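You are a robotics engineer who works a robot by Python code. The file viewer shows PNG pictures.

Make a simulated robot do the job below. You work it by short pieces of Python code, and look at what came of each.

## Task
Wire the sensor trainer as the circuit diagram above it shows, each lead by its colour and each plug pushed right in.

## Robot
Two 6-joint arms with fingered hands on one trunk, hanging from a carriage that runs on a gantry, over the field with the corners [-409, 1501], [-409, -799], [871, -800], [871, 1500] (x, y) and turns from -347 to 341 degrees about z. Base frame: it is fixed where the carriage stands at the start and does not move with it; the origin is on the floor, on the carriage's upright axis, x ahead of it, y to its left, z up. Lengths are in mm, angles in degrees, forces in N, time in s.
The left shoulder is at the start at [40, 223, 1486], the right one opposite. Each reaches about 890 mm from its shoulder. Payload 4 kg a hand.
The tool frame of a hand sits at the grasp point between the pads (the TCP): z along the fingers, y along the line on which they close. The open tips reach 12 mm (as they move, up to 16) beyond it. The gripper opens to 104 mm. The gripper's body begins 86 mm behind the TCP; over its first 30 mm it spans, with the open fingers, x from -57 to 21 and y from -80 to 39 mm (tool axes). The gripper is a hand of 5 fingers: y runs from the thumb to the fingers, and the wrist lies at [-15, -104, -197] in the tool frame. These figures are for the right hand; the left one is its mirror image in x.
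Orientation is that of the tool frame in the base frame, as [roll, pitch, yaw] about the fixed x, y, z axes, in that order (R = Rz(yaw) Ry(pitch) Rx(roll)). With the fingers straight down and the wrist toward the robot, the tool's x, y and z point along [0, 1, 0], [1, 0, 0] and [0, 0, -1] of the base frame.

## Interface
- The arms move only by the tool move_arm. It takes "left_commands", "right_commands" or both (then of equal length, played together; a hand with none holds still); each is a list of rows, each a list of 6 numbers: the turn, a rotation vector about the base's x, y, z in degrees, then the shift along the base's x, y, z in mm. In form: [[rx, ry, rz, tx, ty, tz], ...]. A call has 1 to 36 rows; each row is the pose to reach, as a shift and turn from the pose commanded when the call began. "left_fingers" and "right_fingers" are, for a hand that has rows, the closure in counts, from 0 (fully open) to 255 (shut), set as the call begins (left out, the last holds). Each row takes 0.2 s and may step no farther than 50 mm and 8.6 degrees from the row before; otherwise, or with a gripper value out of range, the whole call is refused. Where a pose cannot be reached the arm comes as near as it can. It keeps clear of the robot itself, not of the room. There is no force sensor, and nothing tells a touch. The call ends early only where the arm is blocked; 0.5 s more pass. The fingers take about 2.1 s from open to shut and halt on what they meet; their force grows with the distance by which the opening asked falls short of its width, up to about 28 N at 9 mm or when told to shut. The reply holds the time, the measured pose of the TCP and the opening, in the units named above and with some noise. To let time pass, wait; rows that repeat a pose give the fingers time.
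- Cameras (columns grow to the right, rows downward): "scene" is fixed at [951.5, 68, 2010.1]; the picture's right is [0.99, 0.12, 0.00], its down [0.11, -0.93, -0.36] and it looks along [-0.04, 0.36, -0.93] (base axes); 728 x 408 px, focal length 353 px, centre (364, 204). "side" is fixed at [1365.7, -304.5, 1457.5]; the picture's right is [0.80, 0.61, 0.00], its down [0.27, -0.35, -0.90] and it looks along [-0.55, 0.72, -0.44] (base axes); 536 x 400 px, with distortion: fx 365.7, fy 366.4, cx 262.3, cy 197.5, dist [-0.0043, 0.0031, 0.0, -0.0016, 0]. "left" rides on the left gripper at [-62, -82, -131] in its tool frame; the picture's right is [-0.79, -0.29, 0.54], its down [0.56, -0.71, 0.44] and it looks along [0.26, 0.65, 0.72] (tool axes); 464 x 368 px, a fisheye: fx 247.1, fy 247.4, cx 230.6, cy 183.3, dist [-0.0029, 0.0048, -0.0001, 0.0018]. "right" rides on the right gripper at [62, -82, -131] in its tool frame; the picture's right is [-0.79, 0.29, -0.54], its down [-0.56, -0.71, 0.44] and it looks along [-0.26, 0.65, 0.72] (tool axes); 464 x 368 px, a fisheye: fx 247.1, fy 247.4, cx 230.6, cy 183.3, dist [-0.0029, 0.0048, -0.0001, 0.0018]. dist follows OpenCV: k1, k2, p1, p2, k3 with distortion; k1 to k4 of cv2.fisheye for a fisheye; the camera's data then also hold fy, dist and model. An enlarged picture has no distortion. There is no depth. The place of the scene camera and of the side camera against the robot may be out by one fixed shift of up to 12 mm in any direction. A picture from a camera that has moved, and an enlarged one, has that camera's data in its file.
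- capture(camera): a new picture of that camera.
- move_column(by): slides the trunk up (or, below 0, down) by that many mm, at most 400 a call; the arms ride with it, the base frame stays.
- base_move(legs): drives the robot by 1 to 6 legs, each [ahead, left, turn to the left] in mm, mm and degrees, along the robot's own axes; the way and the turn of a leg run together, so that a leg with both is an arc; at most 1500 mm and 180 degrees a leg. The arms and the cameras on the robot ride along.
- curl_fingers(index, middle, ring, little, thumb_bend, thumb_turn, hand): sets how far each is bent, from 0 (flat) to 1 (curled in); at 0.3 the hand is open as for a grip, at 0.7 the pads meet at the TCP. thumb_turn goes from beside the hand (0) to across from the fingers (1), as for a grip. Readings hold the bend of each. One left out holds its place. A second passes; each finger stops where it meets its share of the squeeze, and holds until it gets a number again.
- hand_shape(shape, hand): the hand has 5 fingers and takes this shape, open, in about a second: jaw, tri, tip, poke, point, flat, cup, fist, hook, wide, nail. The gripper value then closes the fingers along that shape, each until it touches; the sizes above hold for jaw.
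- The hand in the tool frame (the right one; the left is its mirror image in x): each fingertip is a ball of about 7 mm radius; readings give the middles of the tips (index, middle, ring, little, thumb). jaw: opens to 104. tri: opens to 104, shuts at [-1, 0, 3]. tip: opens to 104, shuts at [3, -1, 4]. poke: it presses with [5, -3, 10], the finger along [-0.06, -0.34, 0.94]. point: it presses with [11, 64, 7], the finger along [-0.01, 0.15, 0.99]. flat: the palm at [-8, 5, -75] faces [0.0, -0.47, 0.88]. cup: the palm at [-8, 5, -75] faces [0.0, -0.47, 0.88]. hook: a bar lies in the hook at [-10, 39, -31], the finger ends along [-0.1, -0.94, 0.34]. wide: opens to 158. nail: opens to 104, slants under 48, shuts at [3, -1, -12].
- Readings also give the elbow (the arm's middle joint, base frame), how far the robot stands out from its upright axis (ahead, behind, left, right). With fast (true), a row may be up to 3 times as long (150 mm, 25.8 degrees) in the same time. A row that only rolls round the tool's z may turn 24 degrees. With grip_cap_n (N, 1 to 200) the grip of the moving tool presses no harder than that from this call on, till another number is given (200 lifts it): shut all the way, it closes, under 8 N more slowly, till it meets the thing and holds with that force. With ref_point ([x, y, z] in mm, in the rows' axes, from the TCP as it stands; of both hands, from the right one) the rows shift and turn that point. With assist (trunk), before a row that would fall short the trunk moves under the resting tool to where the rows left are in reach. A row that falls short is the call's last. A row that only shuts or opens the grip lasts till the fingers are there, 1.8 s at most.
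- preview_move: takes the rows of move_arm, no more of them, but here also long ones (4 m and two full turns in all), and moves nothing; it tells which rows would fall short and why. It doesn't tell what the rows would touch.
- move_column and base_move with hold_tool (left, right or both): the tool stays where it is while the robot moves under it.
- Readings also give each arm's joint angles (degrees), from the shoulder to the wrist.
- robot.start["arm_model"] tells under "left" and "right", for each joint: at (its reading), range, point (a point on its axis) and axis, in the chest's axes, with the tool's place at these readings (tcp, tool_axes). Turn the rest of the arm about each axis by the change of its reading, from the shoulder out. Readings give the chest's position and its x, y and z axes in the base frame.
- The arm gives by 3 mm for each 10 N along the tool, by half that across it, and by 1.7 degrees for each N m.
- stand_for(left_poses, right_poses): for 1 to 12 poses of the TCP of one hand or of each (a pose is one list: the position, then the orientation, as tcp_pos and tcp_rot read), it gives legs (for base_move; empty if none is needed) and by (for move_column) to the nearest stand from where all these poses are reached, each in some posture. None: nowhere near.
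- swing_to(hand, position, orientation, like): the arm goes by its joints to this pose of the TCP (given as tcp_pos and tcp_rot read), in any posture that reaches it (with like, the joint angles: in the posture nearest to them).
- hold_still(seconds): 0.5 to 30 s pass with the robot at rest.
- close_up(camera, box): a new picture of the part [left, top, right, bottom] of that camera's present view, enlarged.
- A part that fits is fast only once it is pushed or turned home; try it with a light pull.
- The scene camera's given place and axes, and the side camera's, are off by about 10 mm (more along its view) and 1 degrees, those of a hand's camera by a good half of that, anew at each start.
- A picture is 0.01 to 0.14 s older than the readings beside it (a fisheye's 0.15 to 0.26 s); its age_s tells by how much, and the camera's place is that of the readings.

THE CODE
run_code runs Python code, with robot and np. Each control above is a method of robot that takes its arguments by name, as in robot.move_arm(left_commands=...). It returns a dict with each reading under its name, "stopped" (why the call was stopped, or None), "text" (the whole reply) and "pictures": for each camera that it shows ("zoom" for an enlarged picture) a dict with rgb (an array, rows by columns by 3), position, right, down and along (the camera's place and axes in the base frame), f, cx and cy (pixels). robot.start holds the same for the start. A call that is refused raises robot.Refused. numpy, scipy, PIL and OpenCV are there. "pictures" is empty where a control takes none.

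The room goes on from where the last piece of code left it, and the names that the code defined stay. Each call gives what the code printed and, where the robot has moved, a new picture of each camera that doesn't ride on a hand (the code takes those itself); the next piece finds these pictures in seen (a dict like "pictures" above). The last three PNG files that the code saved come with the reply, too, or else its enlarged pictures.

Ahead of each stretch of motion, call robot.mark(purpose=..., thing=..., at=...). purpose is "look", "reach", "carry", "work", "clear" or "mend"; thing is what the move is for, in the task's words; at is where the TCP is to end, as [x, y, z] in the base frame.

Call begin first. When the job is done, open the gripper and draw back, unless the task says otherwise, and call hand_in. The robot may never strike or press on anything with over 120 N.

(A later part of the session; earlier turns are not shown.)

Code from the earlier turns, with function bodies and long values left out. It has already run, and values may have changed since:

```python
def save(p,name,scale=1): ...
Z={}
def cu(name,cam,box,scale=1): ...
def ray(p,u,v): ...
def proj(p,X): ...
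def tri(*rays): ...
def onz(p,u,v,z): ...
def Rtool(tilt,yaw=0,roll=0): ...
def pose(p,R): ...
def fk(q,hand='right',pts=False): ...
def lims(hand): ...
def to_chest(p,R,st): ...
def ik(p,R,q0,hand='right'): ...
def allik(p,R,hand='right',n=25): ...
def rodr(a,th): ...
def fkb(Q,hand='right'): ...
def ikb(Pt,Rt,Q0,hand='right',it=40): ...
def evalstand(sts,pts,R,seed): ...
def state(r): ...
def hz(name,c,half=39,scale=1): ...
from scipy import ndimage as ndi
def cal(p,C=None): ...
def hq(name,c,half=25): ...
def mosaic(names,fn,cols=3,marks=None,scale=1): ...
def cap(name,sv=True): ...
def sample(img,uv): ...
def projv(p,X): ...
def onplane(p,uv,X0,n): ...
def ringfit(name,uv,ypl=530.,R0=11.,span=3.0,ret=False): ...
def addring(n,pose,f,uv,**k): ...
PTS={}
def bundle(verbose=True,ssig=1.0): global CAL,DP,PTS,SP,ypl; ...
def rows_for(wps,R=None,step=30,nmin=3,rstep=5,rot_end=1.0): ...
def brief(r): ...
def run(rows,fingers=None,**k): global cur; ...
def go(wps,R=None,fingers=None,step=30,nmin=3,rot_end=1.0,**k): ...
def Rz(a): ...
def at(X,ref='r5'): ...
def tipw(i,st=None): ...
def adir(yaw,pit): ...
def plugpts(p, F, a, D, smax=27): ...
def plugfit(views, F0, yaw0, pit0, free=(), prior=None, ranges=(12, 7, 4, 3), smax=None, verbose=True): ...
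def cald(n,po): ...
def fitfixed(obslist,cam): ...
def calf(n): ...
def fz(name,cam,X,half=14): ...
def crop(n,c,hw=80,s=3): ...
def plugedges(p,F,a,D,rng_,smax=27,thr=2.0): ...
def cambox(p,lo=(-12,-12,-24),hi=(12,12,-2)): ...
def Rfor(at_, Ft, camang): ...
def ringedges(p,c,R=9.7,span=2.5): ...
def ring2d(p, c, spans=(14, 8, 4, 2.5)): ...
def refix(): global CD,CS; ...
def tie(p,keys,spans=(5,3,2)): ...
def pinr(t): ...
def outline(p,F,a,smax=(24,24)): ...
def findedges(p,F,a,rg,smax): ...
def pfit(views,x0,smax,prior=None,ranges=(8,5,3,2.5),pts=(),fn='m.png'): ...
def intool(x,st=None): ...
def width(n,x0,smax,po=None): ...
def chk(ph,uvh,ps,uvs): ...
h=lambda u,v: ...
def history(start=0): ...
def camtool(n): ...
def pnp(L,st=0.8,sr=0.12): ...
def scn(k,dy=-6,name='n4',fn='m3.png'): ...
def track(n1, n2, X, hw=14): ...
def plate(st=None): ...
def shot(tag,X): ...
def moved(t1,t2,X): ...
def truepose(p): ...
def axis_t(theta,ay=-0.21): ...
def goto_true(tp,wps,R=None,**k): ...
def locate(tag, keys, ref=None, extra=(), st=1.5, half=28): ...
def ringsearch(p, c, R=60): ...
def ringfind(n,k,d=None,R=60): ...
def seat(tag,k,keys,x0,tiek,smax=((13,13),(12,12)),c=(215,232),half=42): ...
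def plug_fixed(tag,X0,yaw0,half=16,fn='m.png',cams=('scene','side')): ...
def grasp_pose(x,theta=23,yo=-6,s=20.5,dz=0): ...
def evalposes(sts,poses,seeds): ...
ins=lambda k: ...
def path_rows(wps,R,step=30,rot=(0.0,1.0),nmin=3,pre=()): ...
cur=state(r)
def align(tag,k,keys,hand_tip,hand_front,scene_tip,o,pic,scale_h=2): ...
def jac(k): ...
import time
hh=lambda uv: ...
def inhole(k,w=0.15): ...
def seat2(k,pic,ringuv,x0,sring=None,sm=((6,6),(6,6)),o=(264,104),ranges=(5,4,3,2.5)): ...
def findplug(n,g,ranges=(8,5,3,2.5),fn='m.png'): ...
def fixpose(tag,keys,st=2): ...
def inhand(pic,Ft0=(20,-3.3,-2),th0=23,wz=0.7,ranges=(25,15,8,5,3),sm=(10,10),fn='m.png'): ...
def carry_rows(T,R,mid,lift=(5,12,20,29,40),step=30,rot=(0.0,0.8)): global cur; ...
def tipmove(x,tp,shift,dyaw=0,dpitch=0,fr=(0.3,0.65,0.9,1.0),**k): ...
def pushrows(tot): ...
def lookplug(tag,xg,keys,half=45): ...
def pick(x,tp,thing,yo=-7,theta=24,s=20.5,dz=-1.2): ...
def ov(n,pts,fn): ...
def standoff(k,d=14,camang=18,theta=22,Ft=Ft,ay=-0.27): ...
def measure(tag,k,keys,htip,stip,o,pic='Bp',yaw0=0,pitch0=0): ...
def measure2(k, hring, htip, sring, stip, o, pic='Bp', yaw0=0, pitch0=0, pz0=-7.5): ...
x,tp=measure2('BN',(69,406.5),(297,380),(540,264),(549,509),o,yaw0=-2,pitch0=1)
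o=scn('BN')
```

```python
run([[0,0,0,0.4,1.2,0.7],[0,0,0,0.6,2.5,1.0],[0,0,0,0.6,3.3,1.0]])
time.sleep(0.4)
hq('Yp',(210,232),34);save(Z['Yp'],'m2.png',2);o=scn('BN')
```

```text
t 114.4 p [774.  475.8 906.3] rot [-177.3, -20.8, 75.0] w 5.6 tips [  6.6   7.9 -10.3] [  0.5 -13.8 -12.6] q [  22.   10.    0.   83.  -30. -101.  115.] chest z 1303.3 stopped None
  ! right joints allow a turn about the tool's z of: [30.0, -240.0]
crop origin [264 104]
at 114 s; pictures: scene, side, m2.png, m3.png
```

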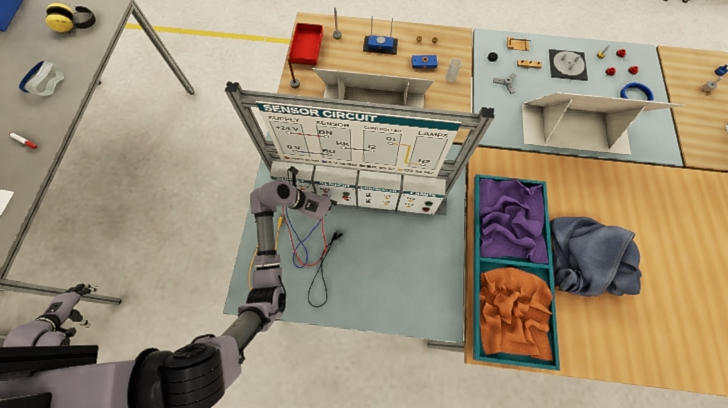

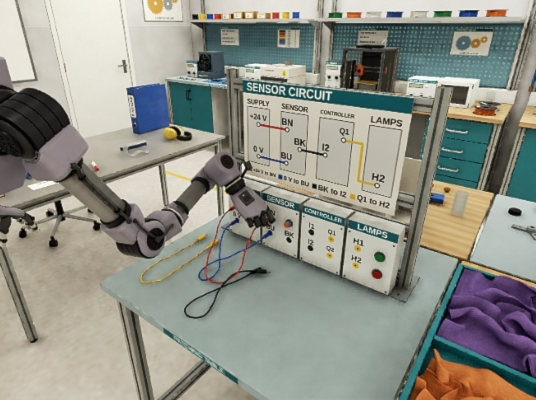

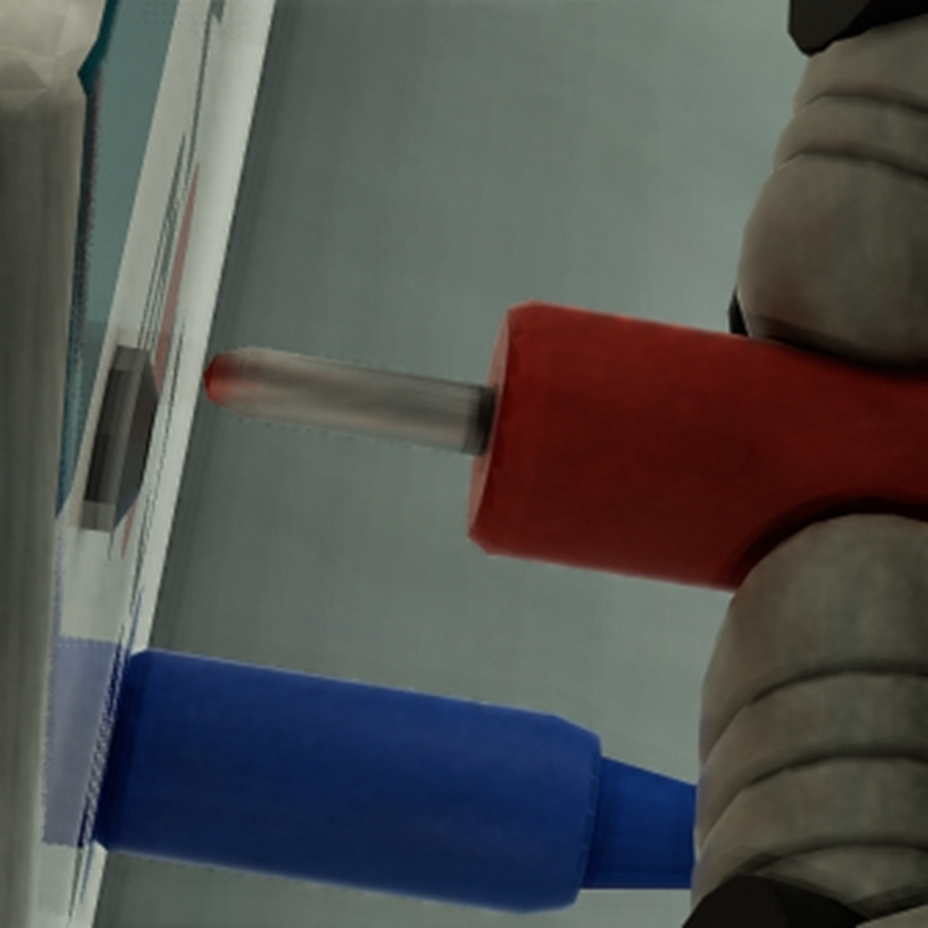

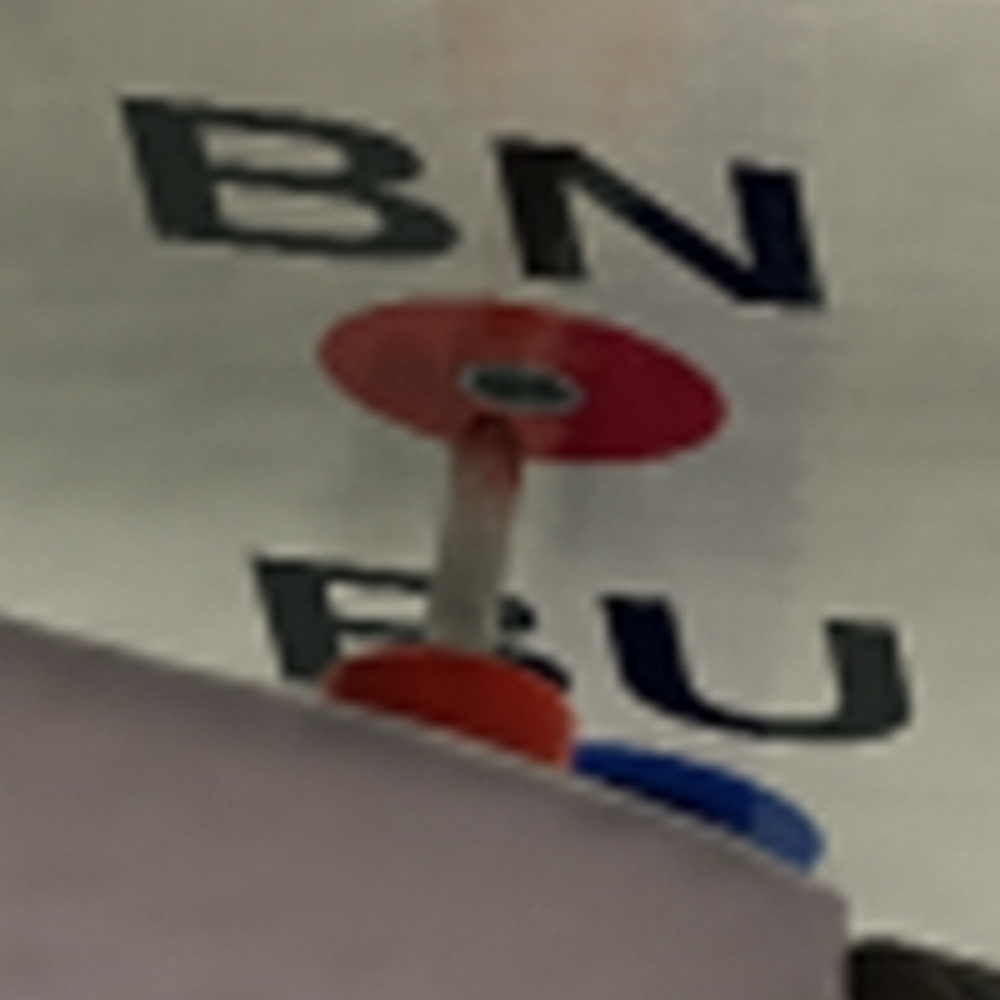

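```python
XP=plate();shot('t0',XP)
robot.mark(purpose='work',thing='push the red plug into socket BN',at=[775,493,906])
run([[0,0,0,1.1,0.4,-0.3],[0,0,0,1.3,1.8,-0.4],[0,0,0,1.3,3.8,-0.3],[0,0,0,1.3,5.8,-0.2]])
time.sleep(0.4)
shot('t1',XP);print('moved',moved('t0','t1',XP))
hq('Yp',(215,232),34);save(Z['Yp'],'m2.png',2);o=scn('BN')
```

```text
t 115.4 p [776.8 479.5 906.4] rot [-177.3, -20.7, 75.0] w 5.6 tips [  6.6   7.9 -10.3] [  0.5 -13.8 -12.6] q [  23.   11.    0.   81.  -30. -101.  115.] chest z 1303.3 stopped None
  ! right joints allow a turn about the tool's z of: [30.0, -240.0]
moved [2.73 5.04 0.17]
crop origin [264 104]
at 115 s; pictures: scene, side, m2.png, m3.png
```

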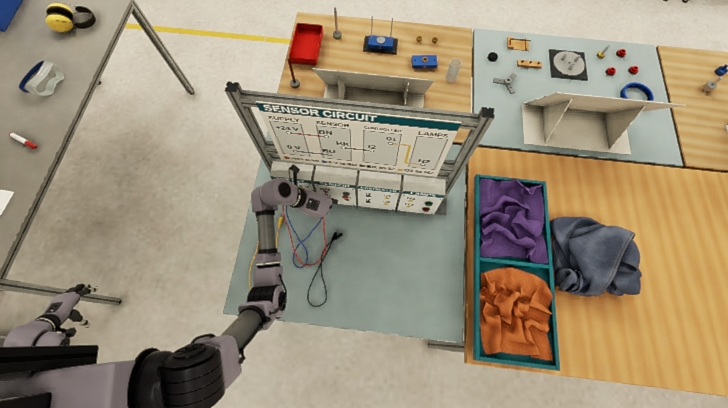

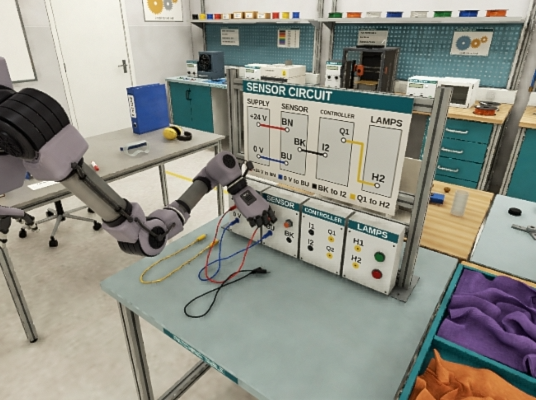

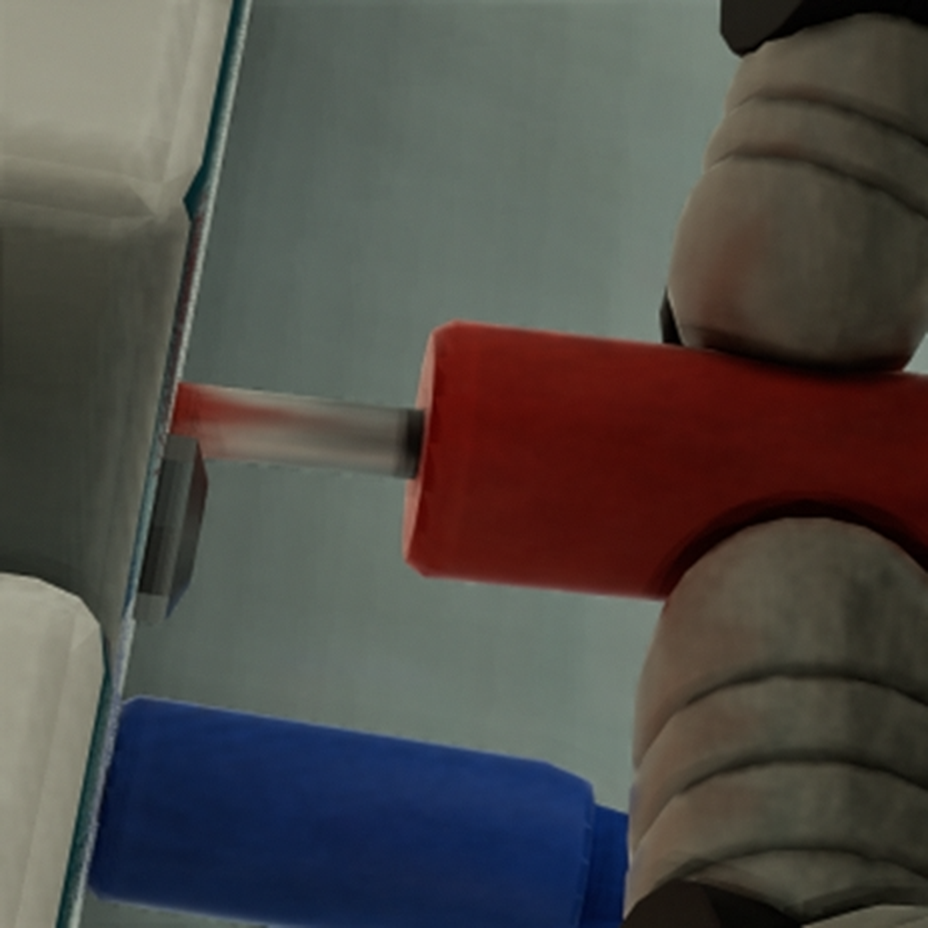

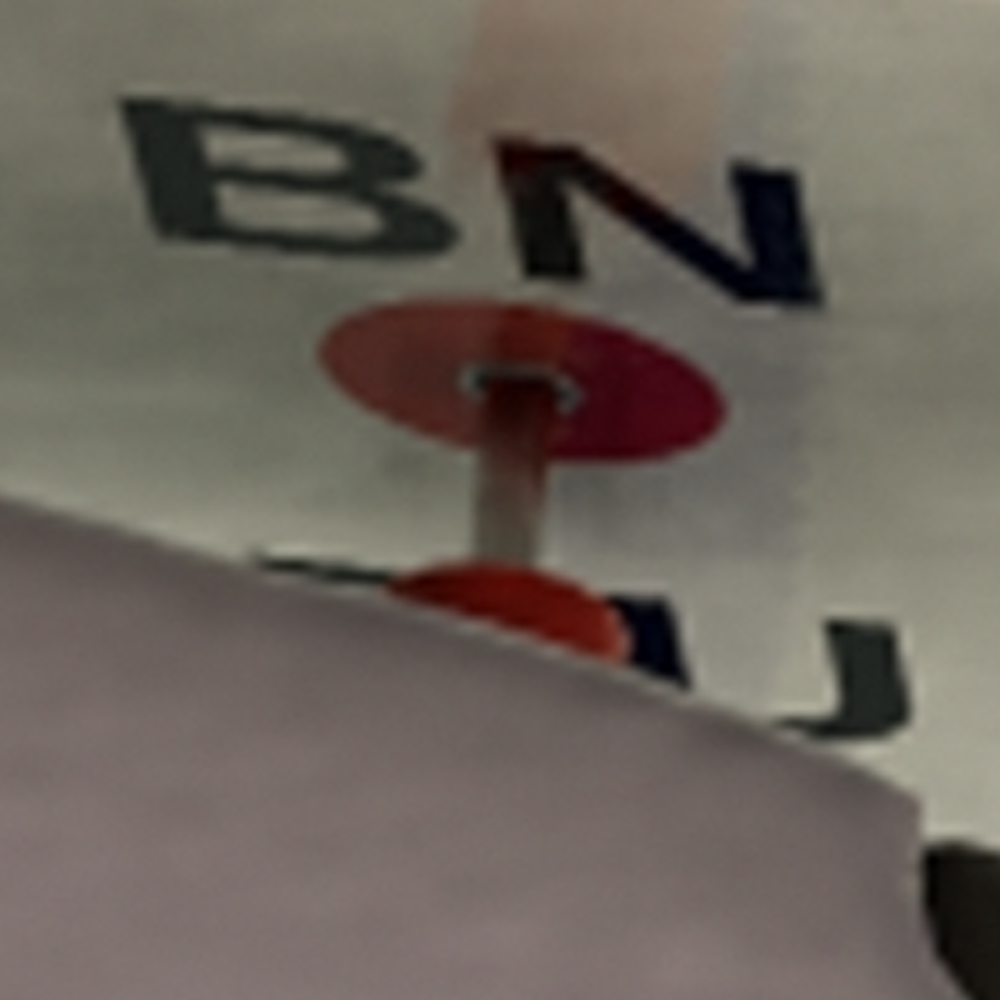

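```python
rows=np.array(pushrows((-1.5,22.5,5.0)));rows[:,3]+=np.array([-1.0,-1.4,-1.5,-1.5,-1.5,-1.5,-1.5,-1.5]);rows[:,5]+=np.array([-0.3,-0.7,-0.8,-0.8,-0.8,-0.8,-0.8,-0.8])
run(rows.tolist(),fingers=255,grip_cap_n=24)
time.sleep(0.4)
shot('t2',XP);print('moved',moved('t1','t2',XP))
cap('r23');o=scn('BN')
fz('s4','side',PTS['BN']+[0,-8,0],16);mosaic([crop('s4',projv(calf('s4'),PTS['BN']+[0,-8,0]),130,3)[0]],'m1.png',cols=1)
```

```text
t 117.5 p [774.1 494.9 906.1] rot [-177.5, -20.5, 74.8] w 4.0 tips [  6.6   7.9 -10.3] [ -2.1 -11.2 -13.9] q [ 26.  10.   0.  76. -31. -99. 115.] chest z 1303.9 stopped None
  ! right joints allow a turn about the tool's z of: [40.0, -250.0]
moved [-2.97 15.74  0.58]
crop origin [264 104]
at 117 s; pictures: scene, side, r23.png, m3.png, m1.png
```

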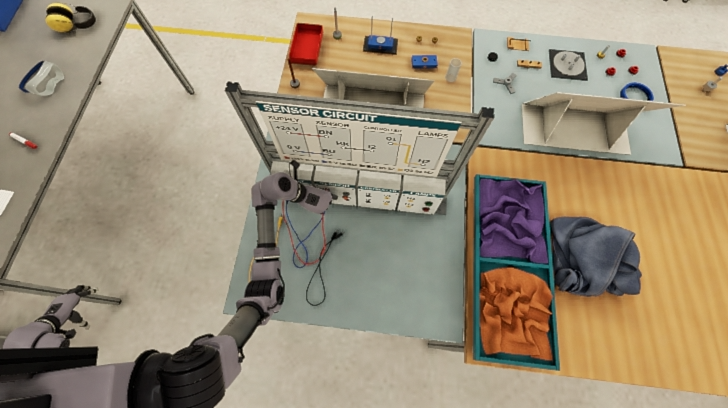

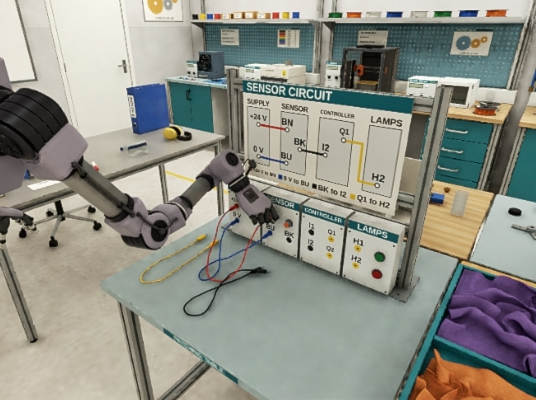

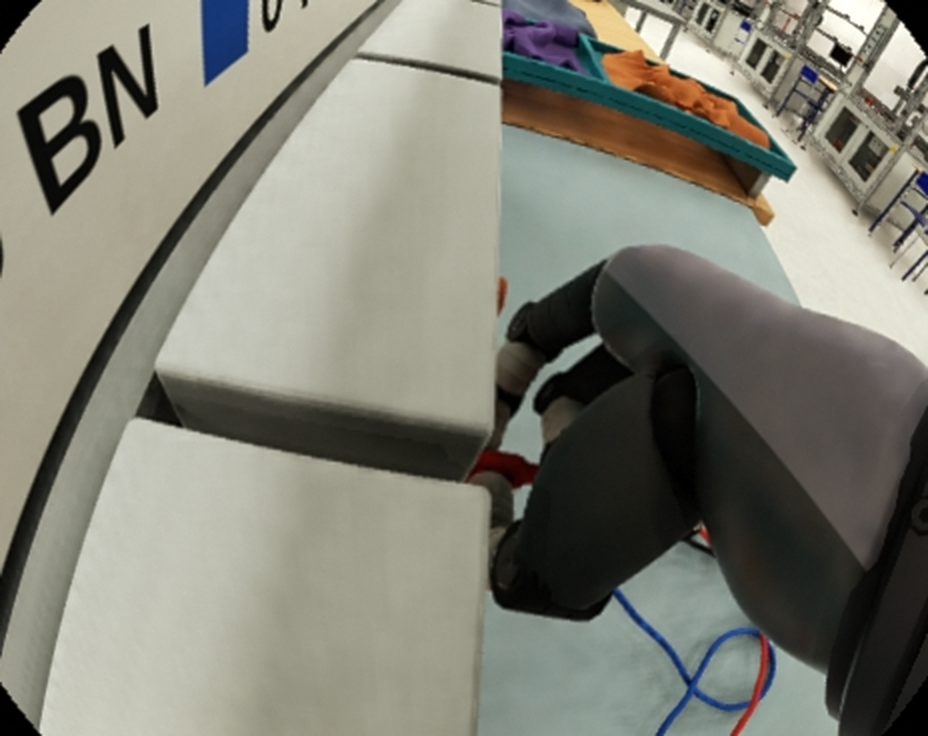

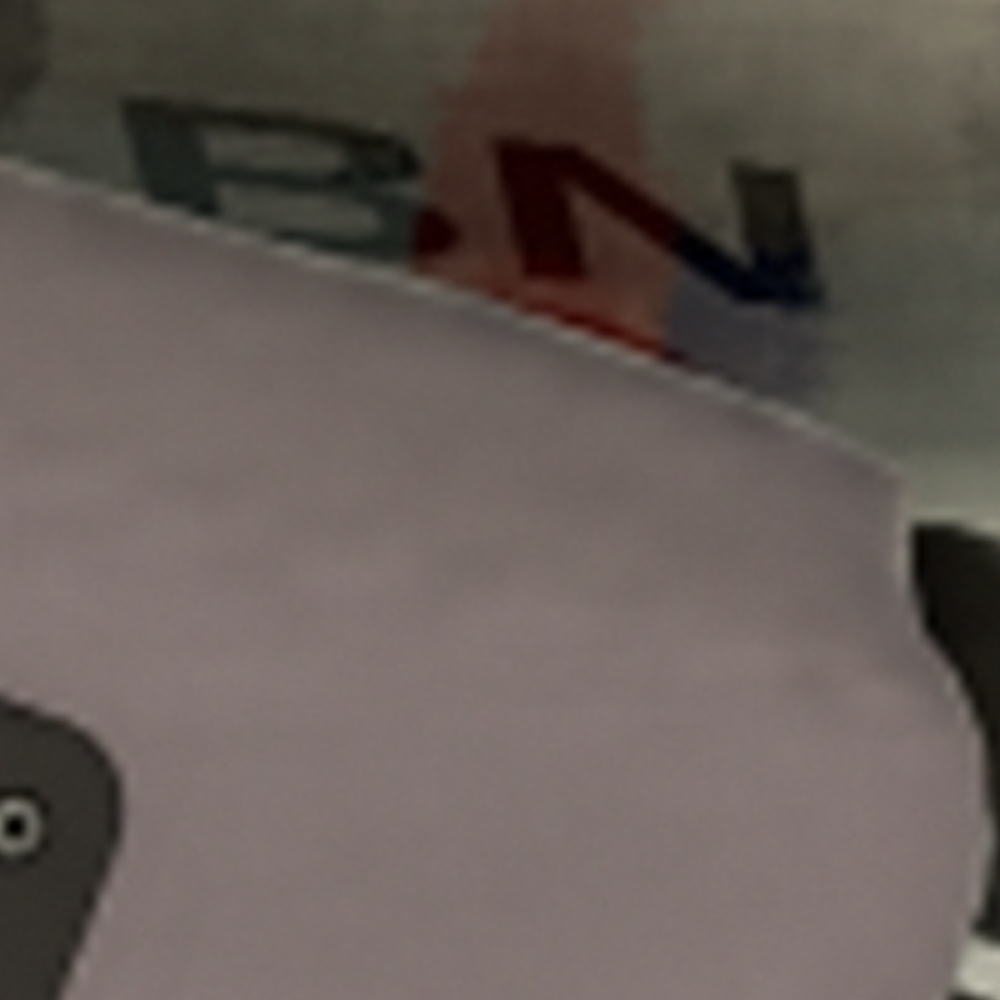

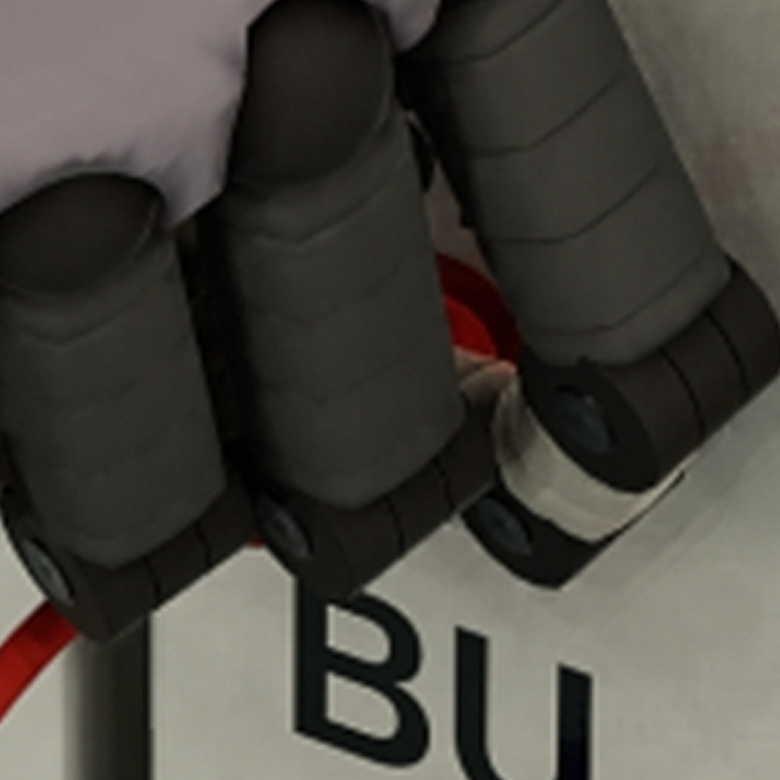

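```python
robot.mark(purpose='work',thing='light pull on the red plug in BN',at=[775,493,905])
run([[0,0,0,0.5,-3,-1.0],[0,0,0,1.1,-6.5,-2.1],[0,0,0,1.5,-9,-2.8],[0,0,0,1.8,-11,-3.2]])
time.sleep(0.4)
shot('t3',XP);print('moved',moved('t2','t3',XP))
o=scn('BN');cu('ov','scene',[290,220,370,275],2);fz('kd','side',np.array([830,370,803.]),35);save(Z['kd'],'m2.png',2)
```

```text
t 118.5 p [774.  494.4 906.4] rot [-177.2, -21.0, 74.8] w 3.2 tips [  6.6   7.9 -10.3] [ -2.1 -11.2 -13.9] q [ 25.  10.   0.  78. -30. -99. 115.] chest z 1304.4 stopped None
  ! right joints allow a turn about the tool's z of: [40.0, -250.0]
moved [ 0.43 -0.97  0.11]
crop origin [264 104]
ov (408, 728, 3) 2621.1 616.2 -118.7
at 119 s; pictures: scene, side, m3.png, ov.png, m2.png
```

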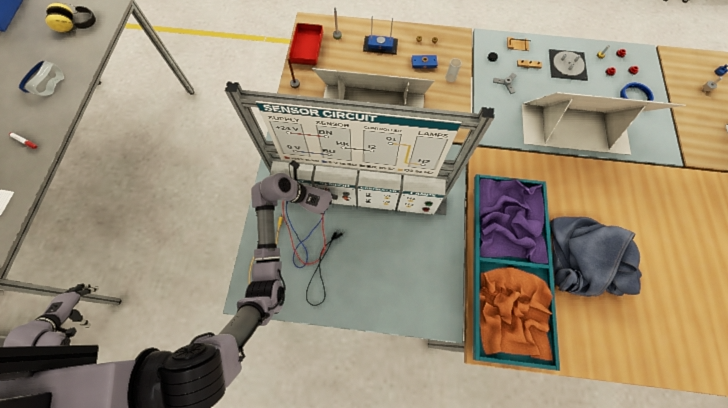

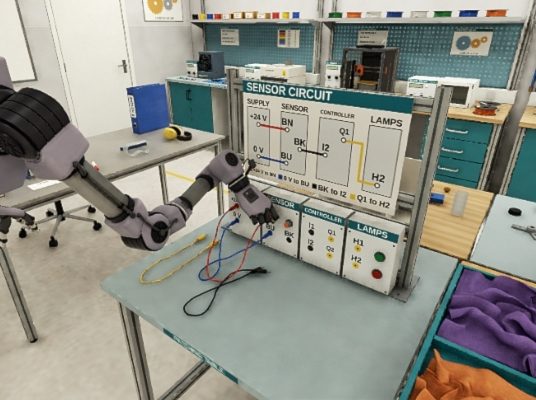

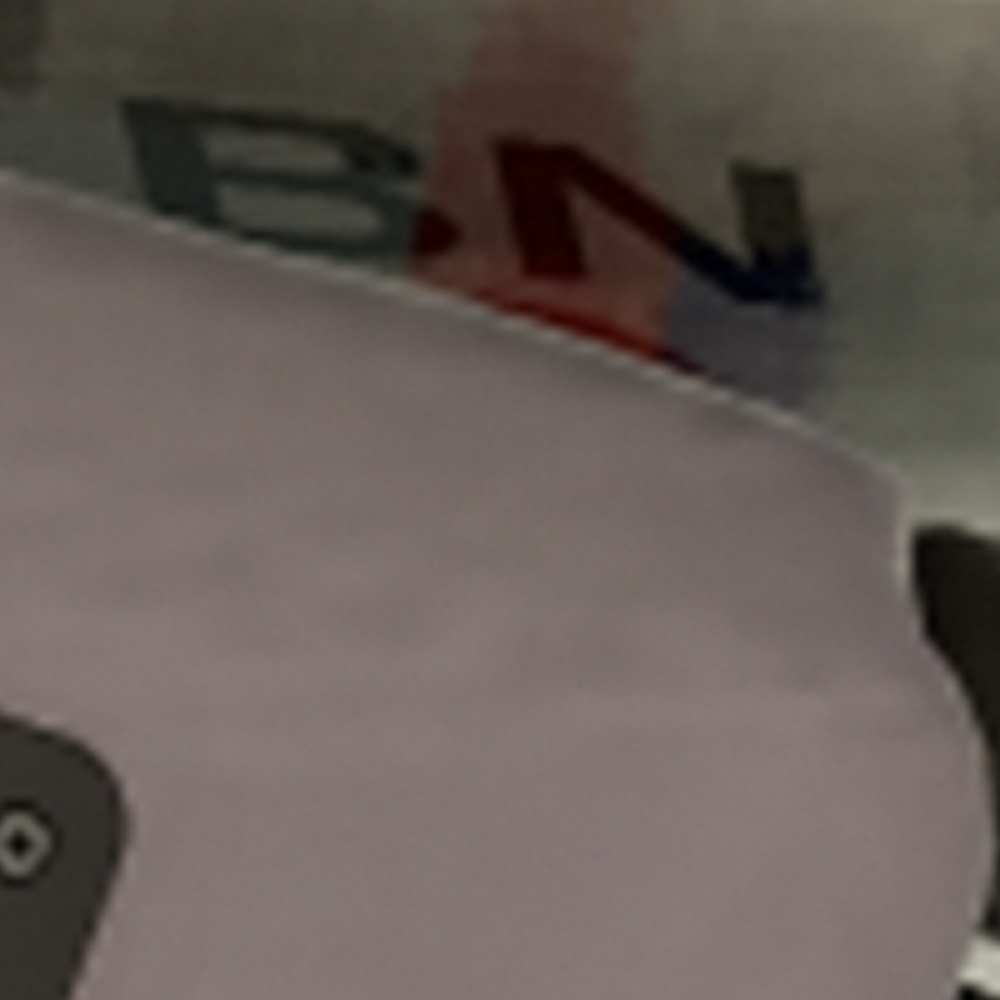

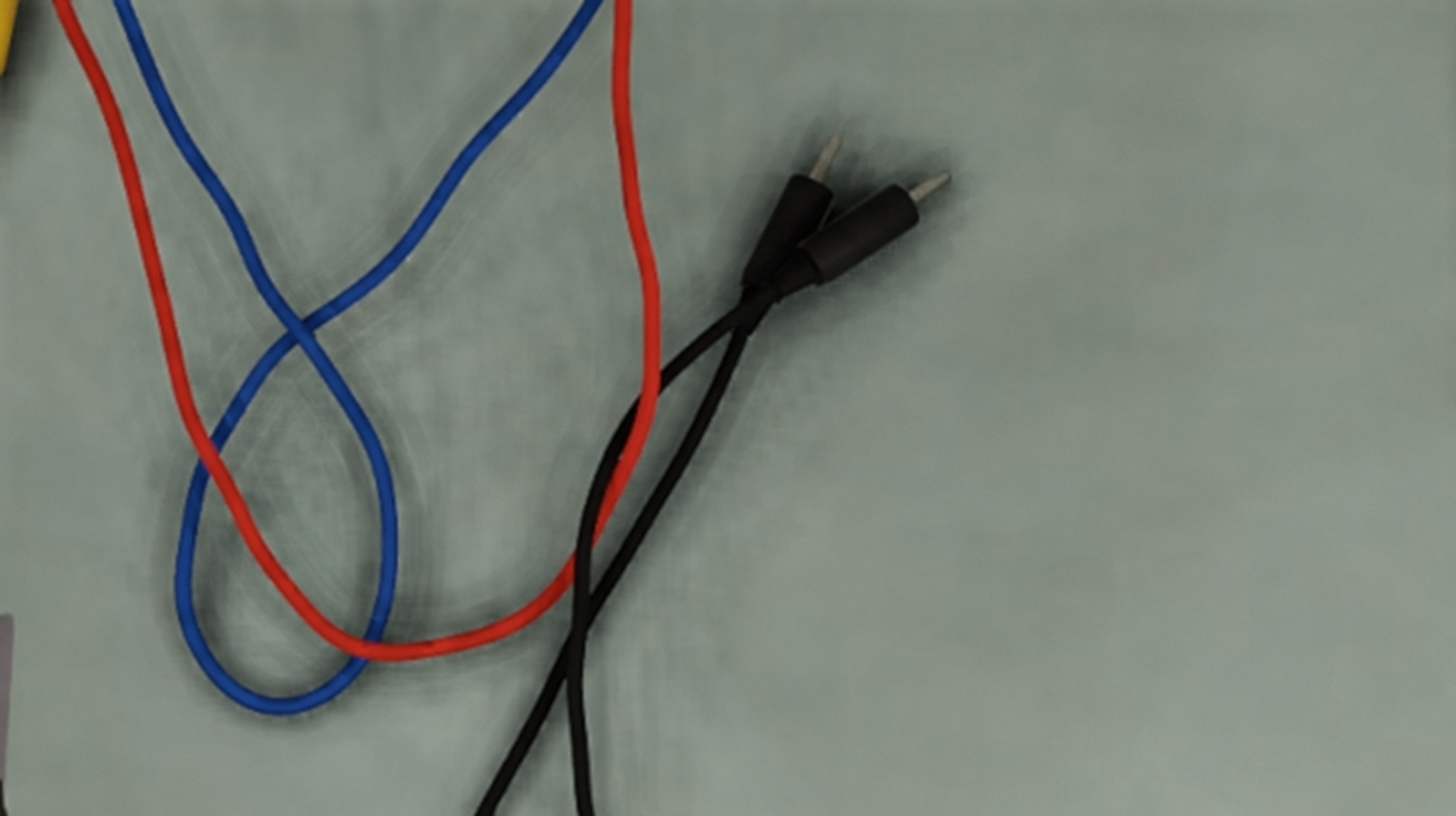

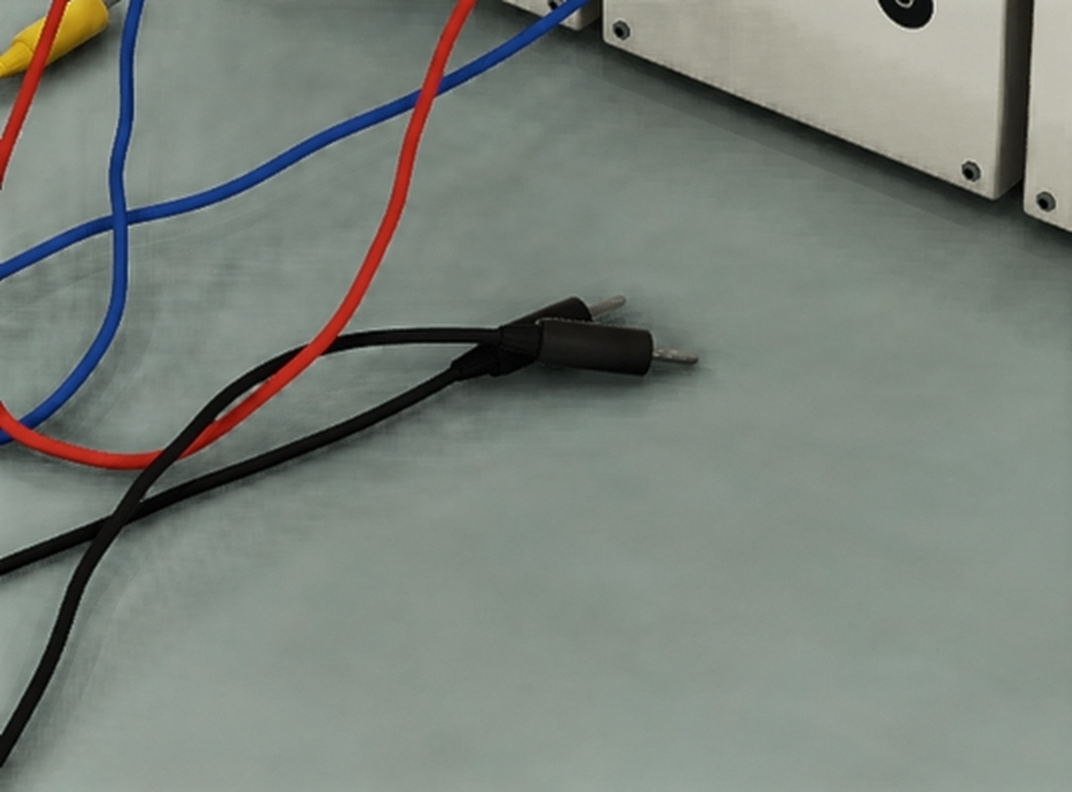

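```python
ps=calf('ov');pd=calf('kd')
for nm_,a_,b_ in [('K2 tip',(949,176),(698,359)),('K2 F',(903,205),(647,353)),('K2 rear',(812,263),(540,343)),('K1 tip',(839,137),(626,299)),('K1 F',(812,188),(580,315)),('hook1',(655,390),(322,345)),('hook2',(583,555),(180,448))]:
    X,e=tri(ray(ps,*hh(a_)),ray(pd,*hh(b_)));print(nm_,X.round(1),np.round(e,2))
fz('k2s','scene',np.array([832,388,805.]),14);fz('k2d','side',np.array([832,388,805.]),18)
for n,fn in (('k2s','m1.png'),('k2d','m2.png')):
    mosaic([(255*(Z[n]['rgb']/255.)**0.55).astype(np.uint8)],fn,cols=1,scale=2)
```

```text
K2 tip [852.1 410.5 799.9] [0.4 0.4]
K2 F [842.3 401.2 803.1] [0.49 0.49]
K2 rear [822.4 382.3 808.8] [0.2 0.2]
K1 tip [824.5 416.2 803.7] [0.38 0.38]
K1 F [819.7 402.3 804.6] [0.27 0.27]
hook1 [787.9 342.1 817.5] [4.24 4.24]
hook2 [774.4 303.2 803. ] [5.17 5.17]
at 119 s; pictures: m1.png, m2.png
```

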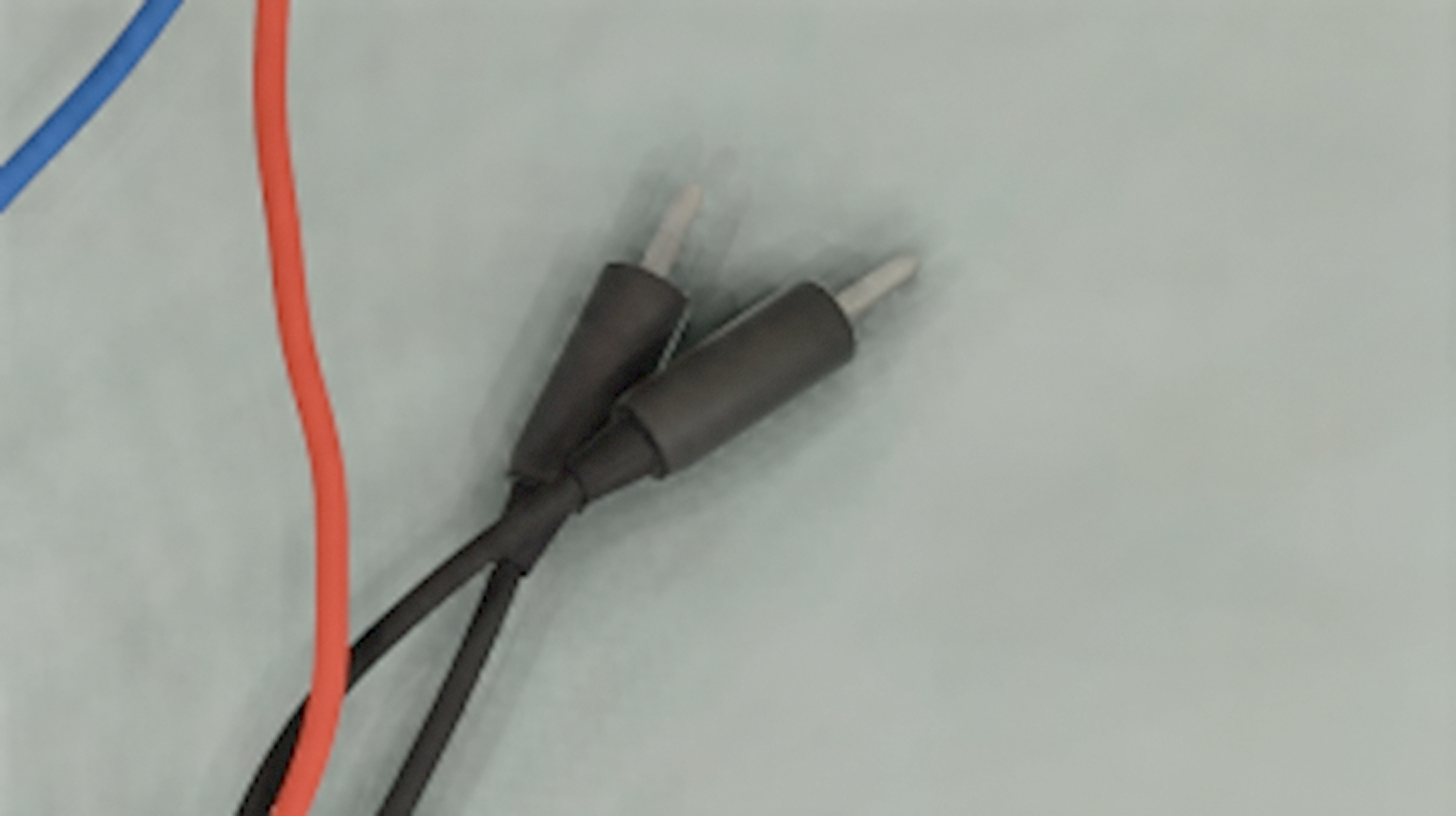

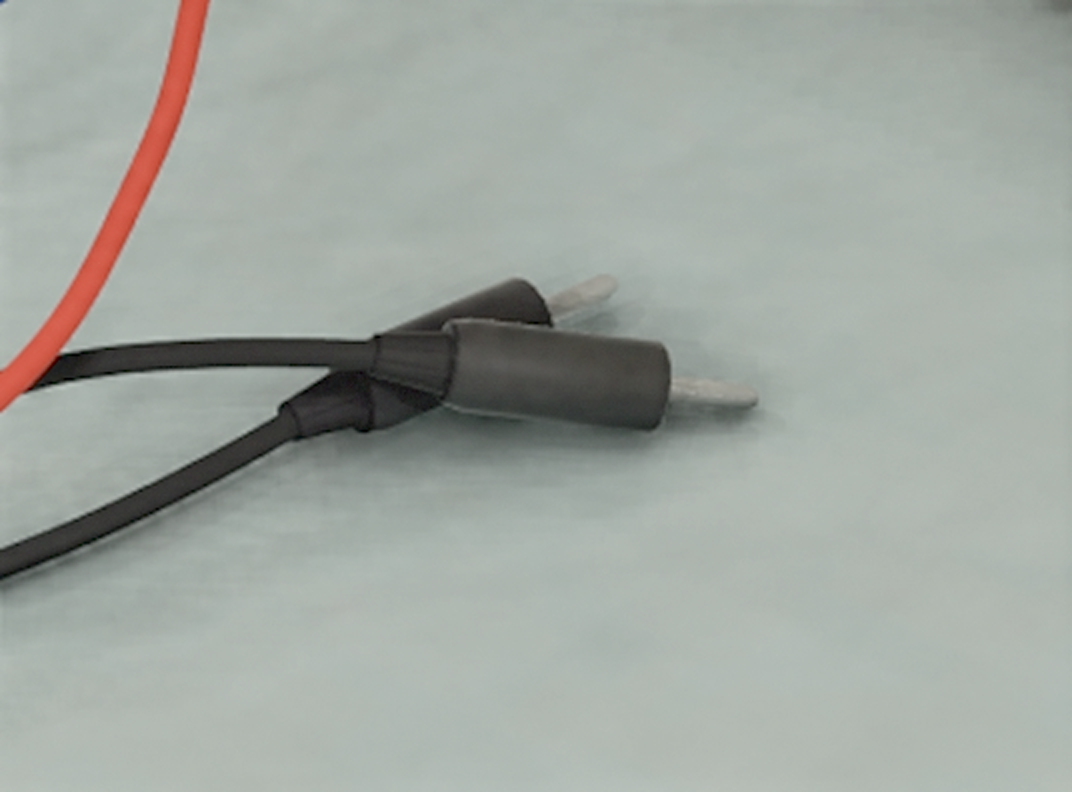

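```python
cap('hc',False);pc_=cal(Z['hc']);tph=truepose(pc_)
def toolpt(uv,xt):
    o_,d_=ray(pc_,*hh(uv));ot=tph['R'].T@(o_-tph['p']);dt=tph['R'].T@d_;return ot+dt*(xt-ot[0])/dt[0]
for nm_,uv,xt in [('th tip',(482,497),0),('th IP hub',(455,565),9),('th MCP hub',(505,570),11),('th MCP outer',(545,618),0),('th meta outer',(595,615),0),('thenar',(720,560),0),('thenar2',(830,665),0),('idx PIP hub',(521,323),20),('idx DIP hub',(483,383),17)]:
    print(nm_,toolpt(uv,xt).round(1))
cu('ov','scene',[270,195,390,285],2);fz('kd','side',np.array([760,390,840.]),55);save(Z['kd'],'m2.png',2)
def curve3d(ns,nd,colour):
    out=[]
    def mask(n):
        im=Z[n]['rgb'].astype(float);r_,g_,b_=im[...,0],im[...,1],im[...,2]
        return {'red':(r_>1.9*g_)&(r_>1.9*b_)&(r_>70),'blue':(b_>1.7*r_)&(b_>1.25*g_)&(b_>60),'black':(im.max(2)<45),'yellow':(r_>2.2*b_)&(g_>1.7*b_)&(r_>110)}[colour]
    ms=ndi.distance_transform_edt(mask(ns));md=ndi.distance_transform_edt(mask(nd));ps=calf(ns);pd=calf(nd)
    vv,uu=np.nonzero((ms>=1.4)&(ms>=ndi.maximum_filter(ms,3)-0.3))
    for u,v in zip(uu,vv):
        o_,d_=ray(ps,u,v);zs=np.arange(797,925,0.7);P=o_+d_*((zs-o_[2])/d_[2])[:,None];q=projv(pd,P)
        val=ndi.map_coordinates(md,[q[:,1],q[:,0]],order=1,mode='constant')
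        for i in np.nonzero((val>1.2)&(val>=ndi.maximum_filter1d(val,9)))[0]: out.append(P[i])
    return np.array(out)
CR=curve3d('ov','kd','red');CB=curve3d('ov','kd','blue')
for C_,nm_ in((CR,'red'),(CB,'blue')):
    for y0 in range(300,470,15):
        m=(np.abs(C_[:,1]-y0)<3)&(C_[:,0]>725)
        if m.any(): print(nm_,y0,np.unique((C_[m][:,[0,2]]/4).round()*4,axis=0).tolist())
```

```text
th tip [ 0.  -8.5 -9.6]
th IP hub [  9.  -38.4 -24.6]
th MCP hub [ 11.  -44.  -50.6]
th MCP outer [  0.  -51.1 -53.7]
th meta outer [  0.  -51.5 -68. ]
thenar [  0.  -45.5 -94.2]
thenar2 [   0.   -64.9 -112.6]
idx PIP hub [ 20.   35.9 -37.4]
idx DIP hub [ 17.   23.1 -18.2]
ov (408, 728, 3) 1601.8 518.1 40.8
red 300 [[772.0, 804.0], [776.0, 804.0], [776.0, 808.0]]
red 315 [[780.0, 812.0], [784.0, 812.0], [784.0, 816.0]]
red 330 [[788.0, 820.0], [788.0, 824.0]]
red 345 [[792.0, 832.0], [792.0, 836.0]]
red 360 [[788.0, 844.0], [788.0, 848.0], [792.0, 840.0], [792.0, 844.0], [792.0, 848.0]]
red 375 [[784.0, 856.0], [784.0, 860.0], [784.0, 864.0], [788.0, 856.0], [788.0, 860.0]]
red 390 [[780.0, 876.0], [784.0, 868.0], [784.0, 872.0], [784.0, 876.0]]
red 405 [[780.0, 884.0], [780.0, 888.0]]
red 420 [[780.0, 892.0], [780.0, 896.0]]
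red 435 [[776.0, 904.0], [780.0, 908.0]]
blue 300 [[732.0, 804.0], [732.0, 808.0], [740.0, 852.0], [740.0, 856.0]]
blue 315 [[728.0, 808.0], [732.0, 808.0], [732.0, 848.0], [736.0, 848.0]]
blue 375 [[728.0, 824.0], [728.0, 828.0], [732.0, 828.0]]
blue 390 [[736.0, 828.0], [736.0, 832.0], [740.0, 832.0]]
blue 405 [[748.0, 836.0], [748.0, 840.0], [752.0, 840.0]]
blue 420 [[760.0, 844.0], [764.0, 848.0]]
blue 435 [[768.0, 848.0], [768.0, 852.0]]
blue 450 [[772.0, 852.0], [772.0, 856.0], [776.0, 856.0]]
at 119 s; pictures: ov.png, m2.png
```

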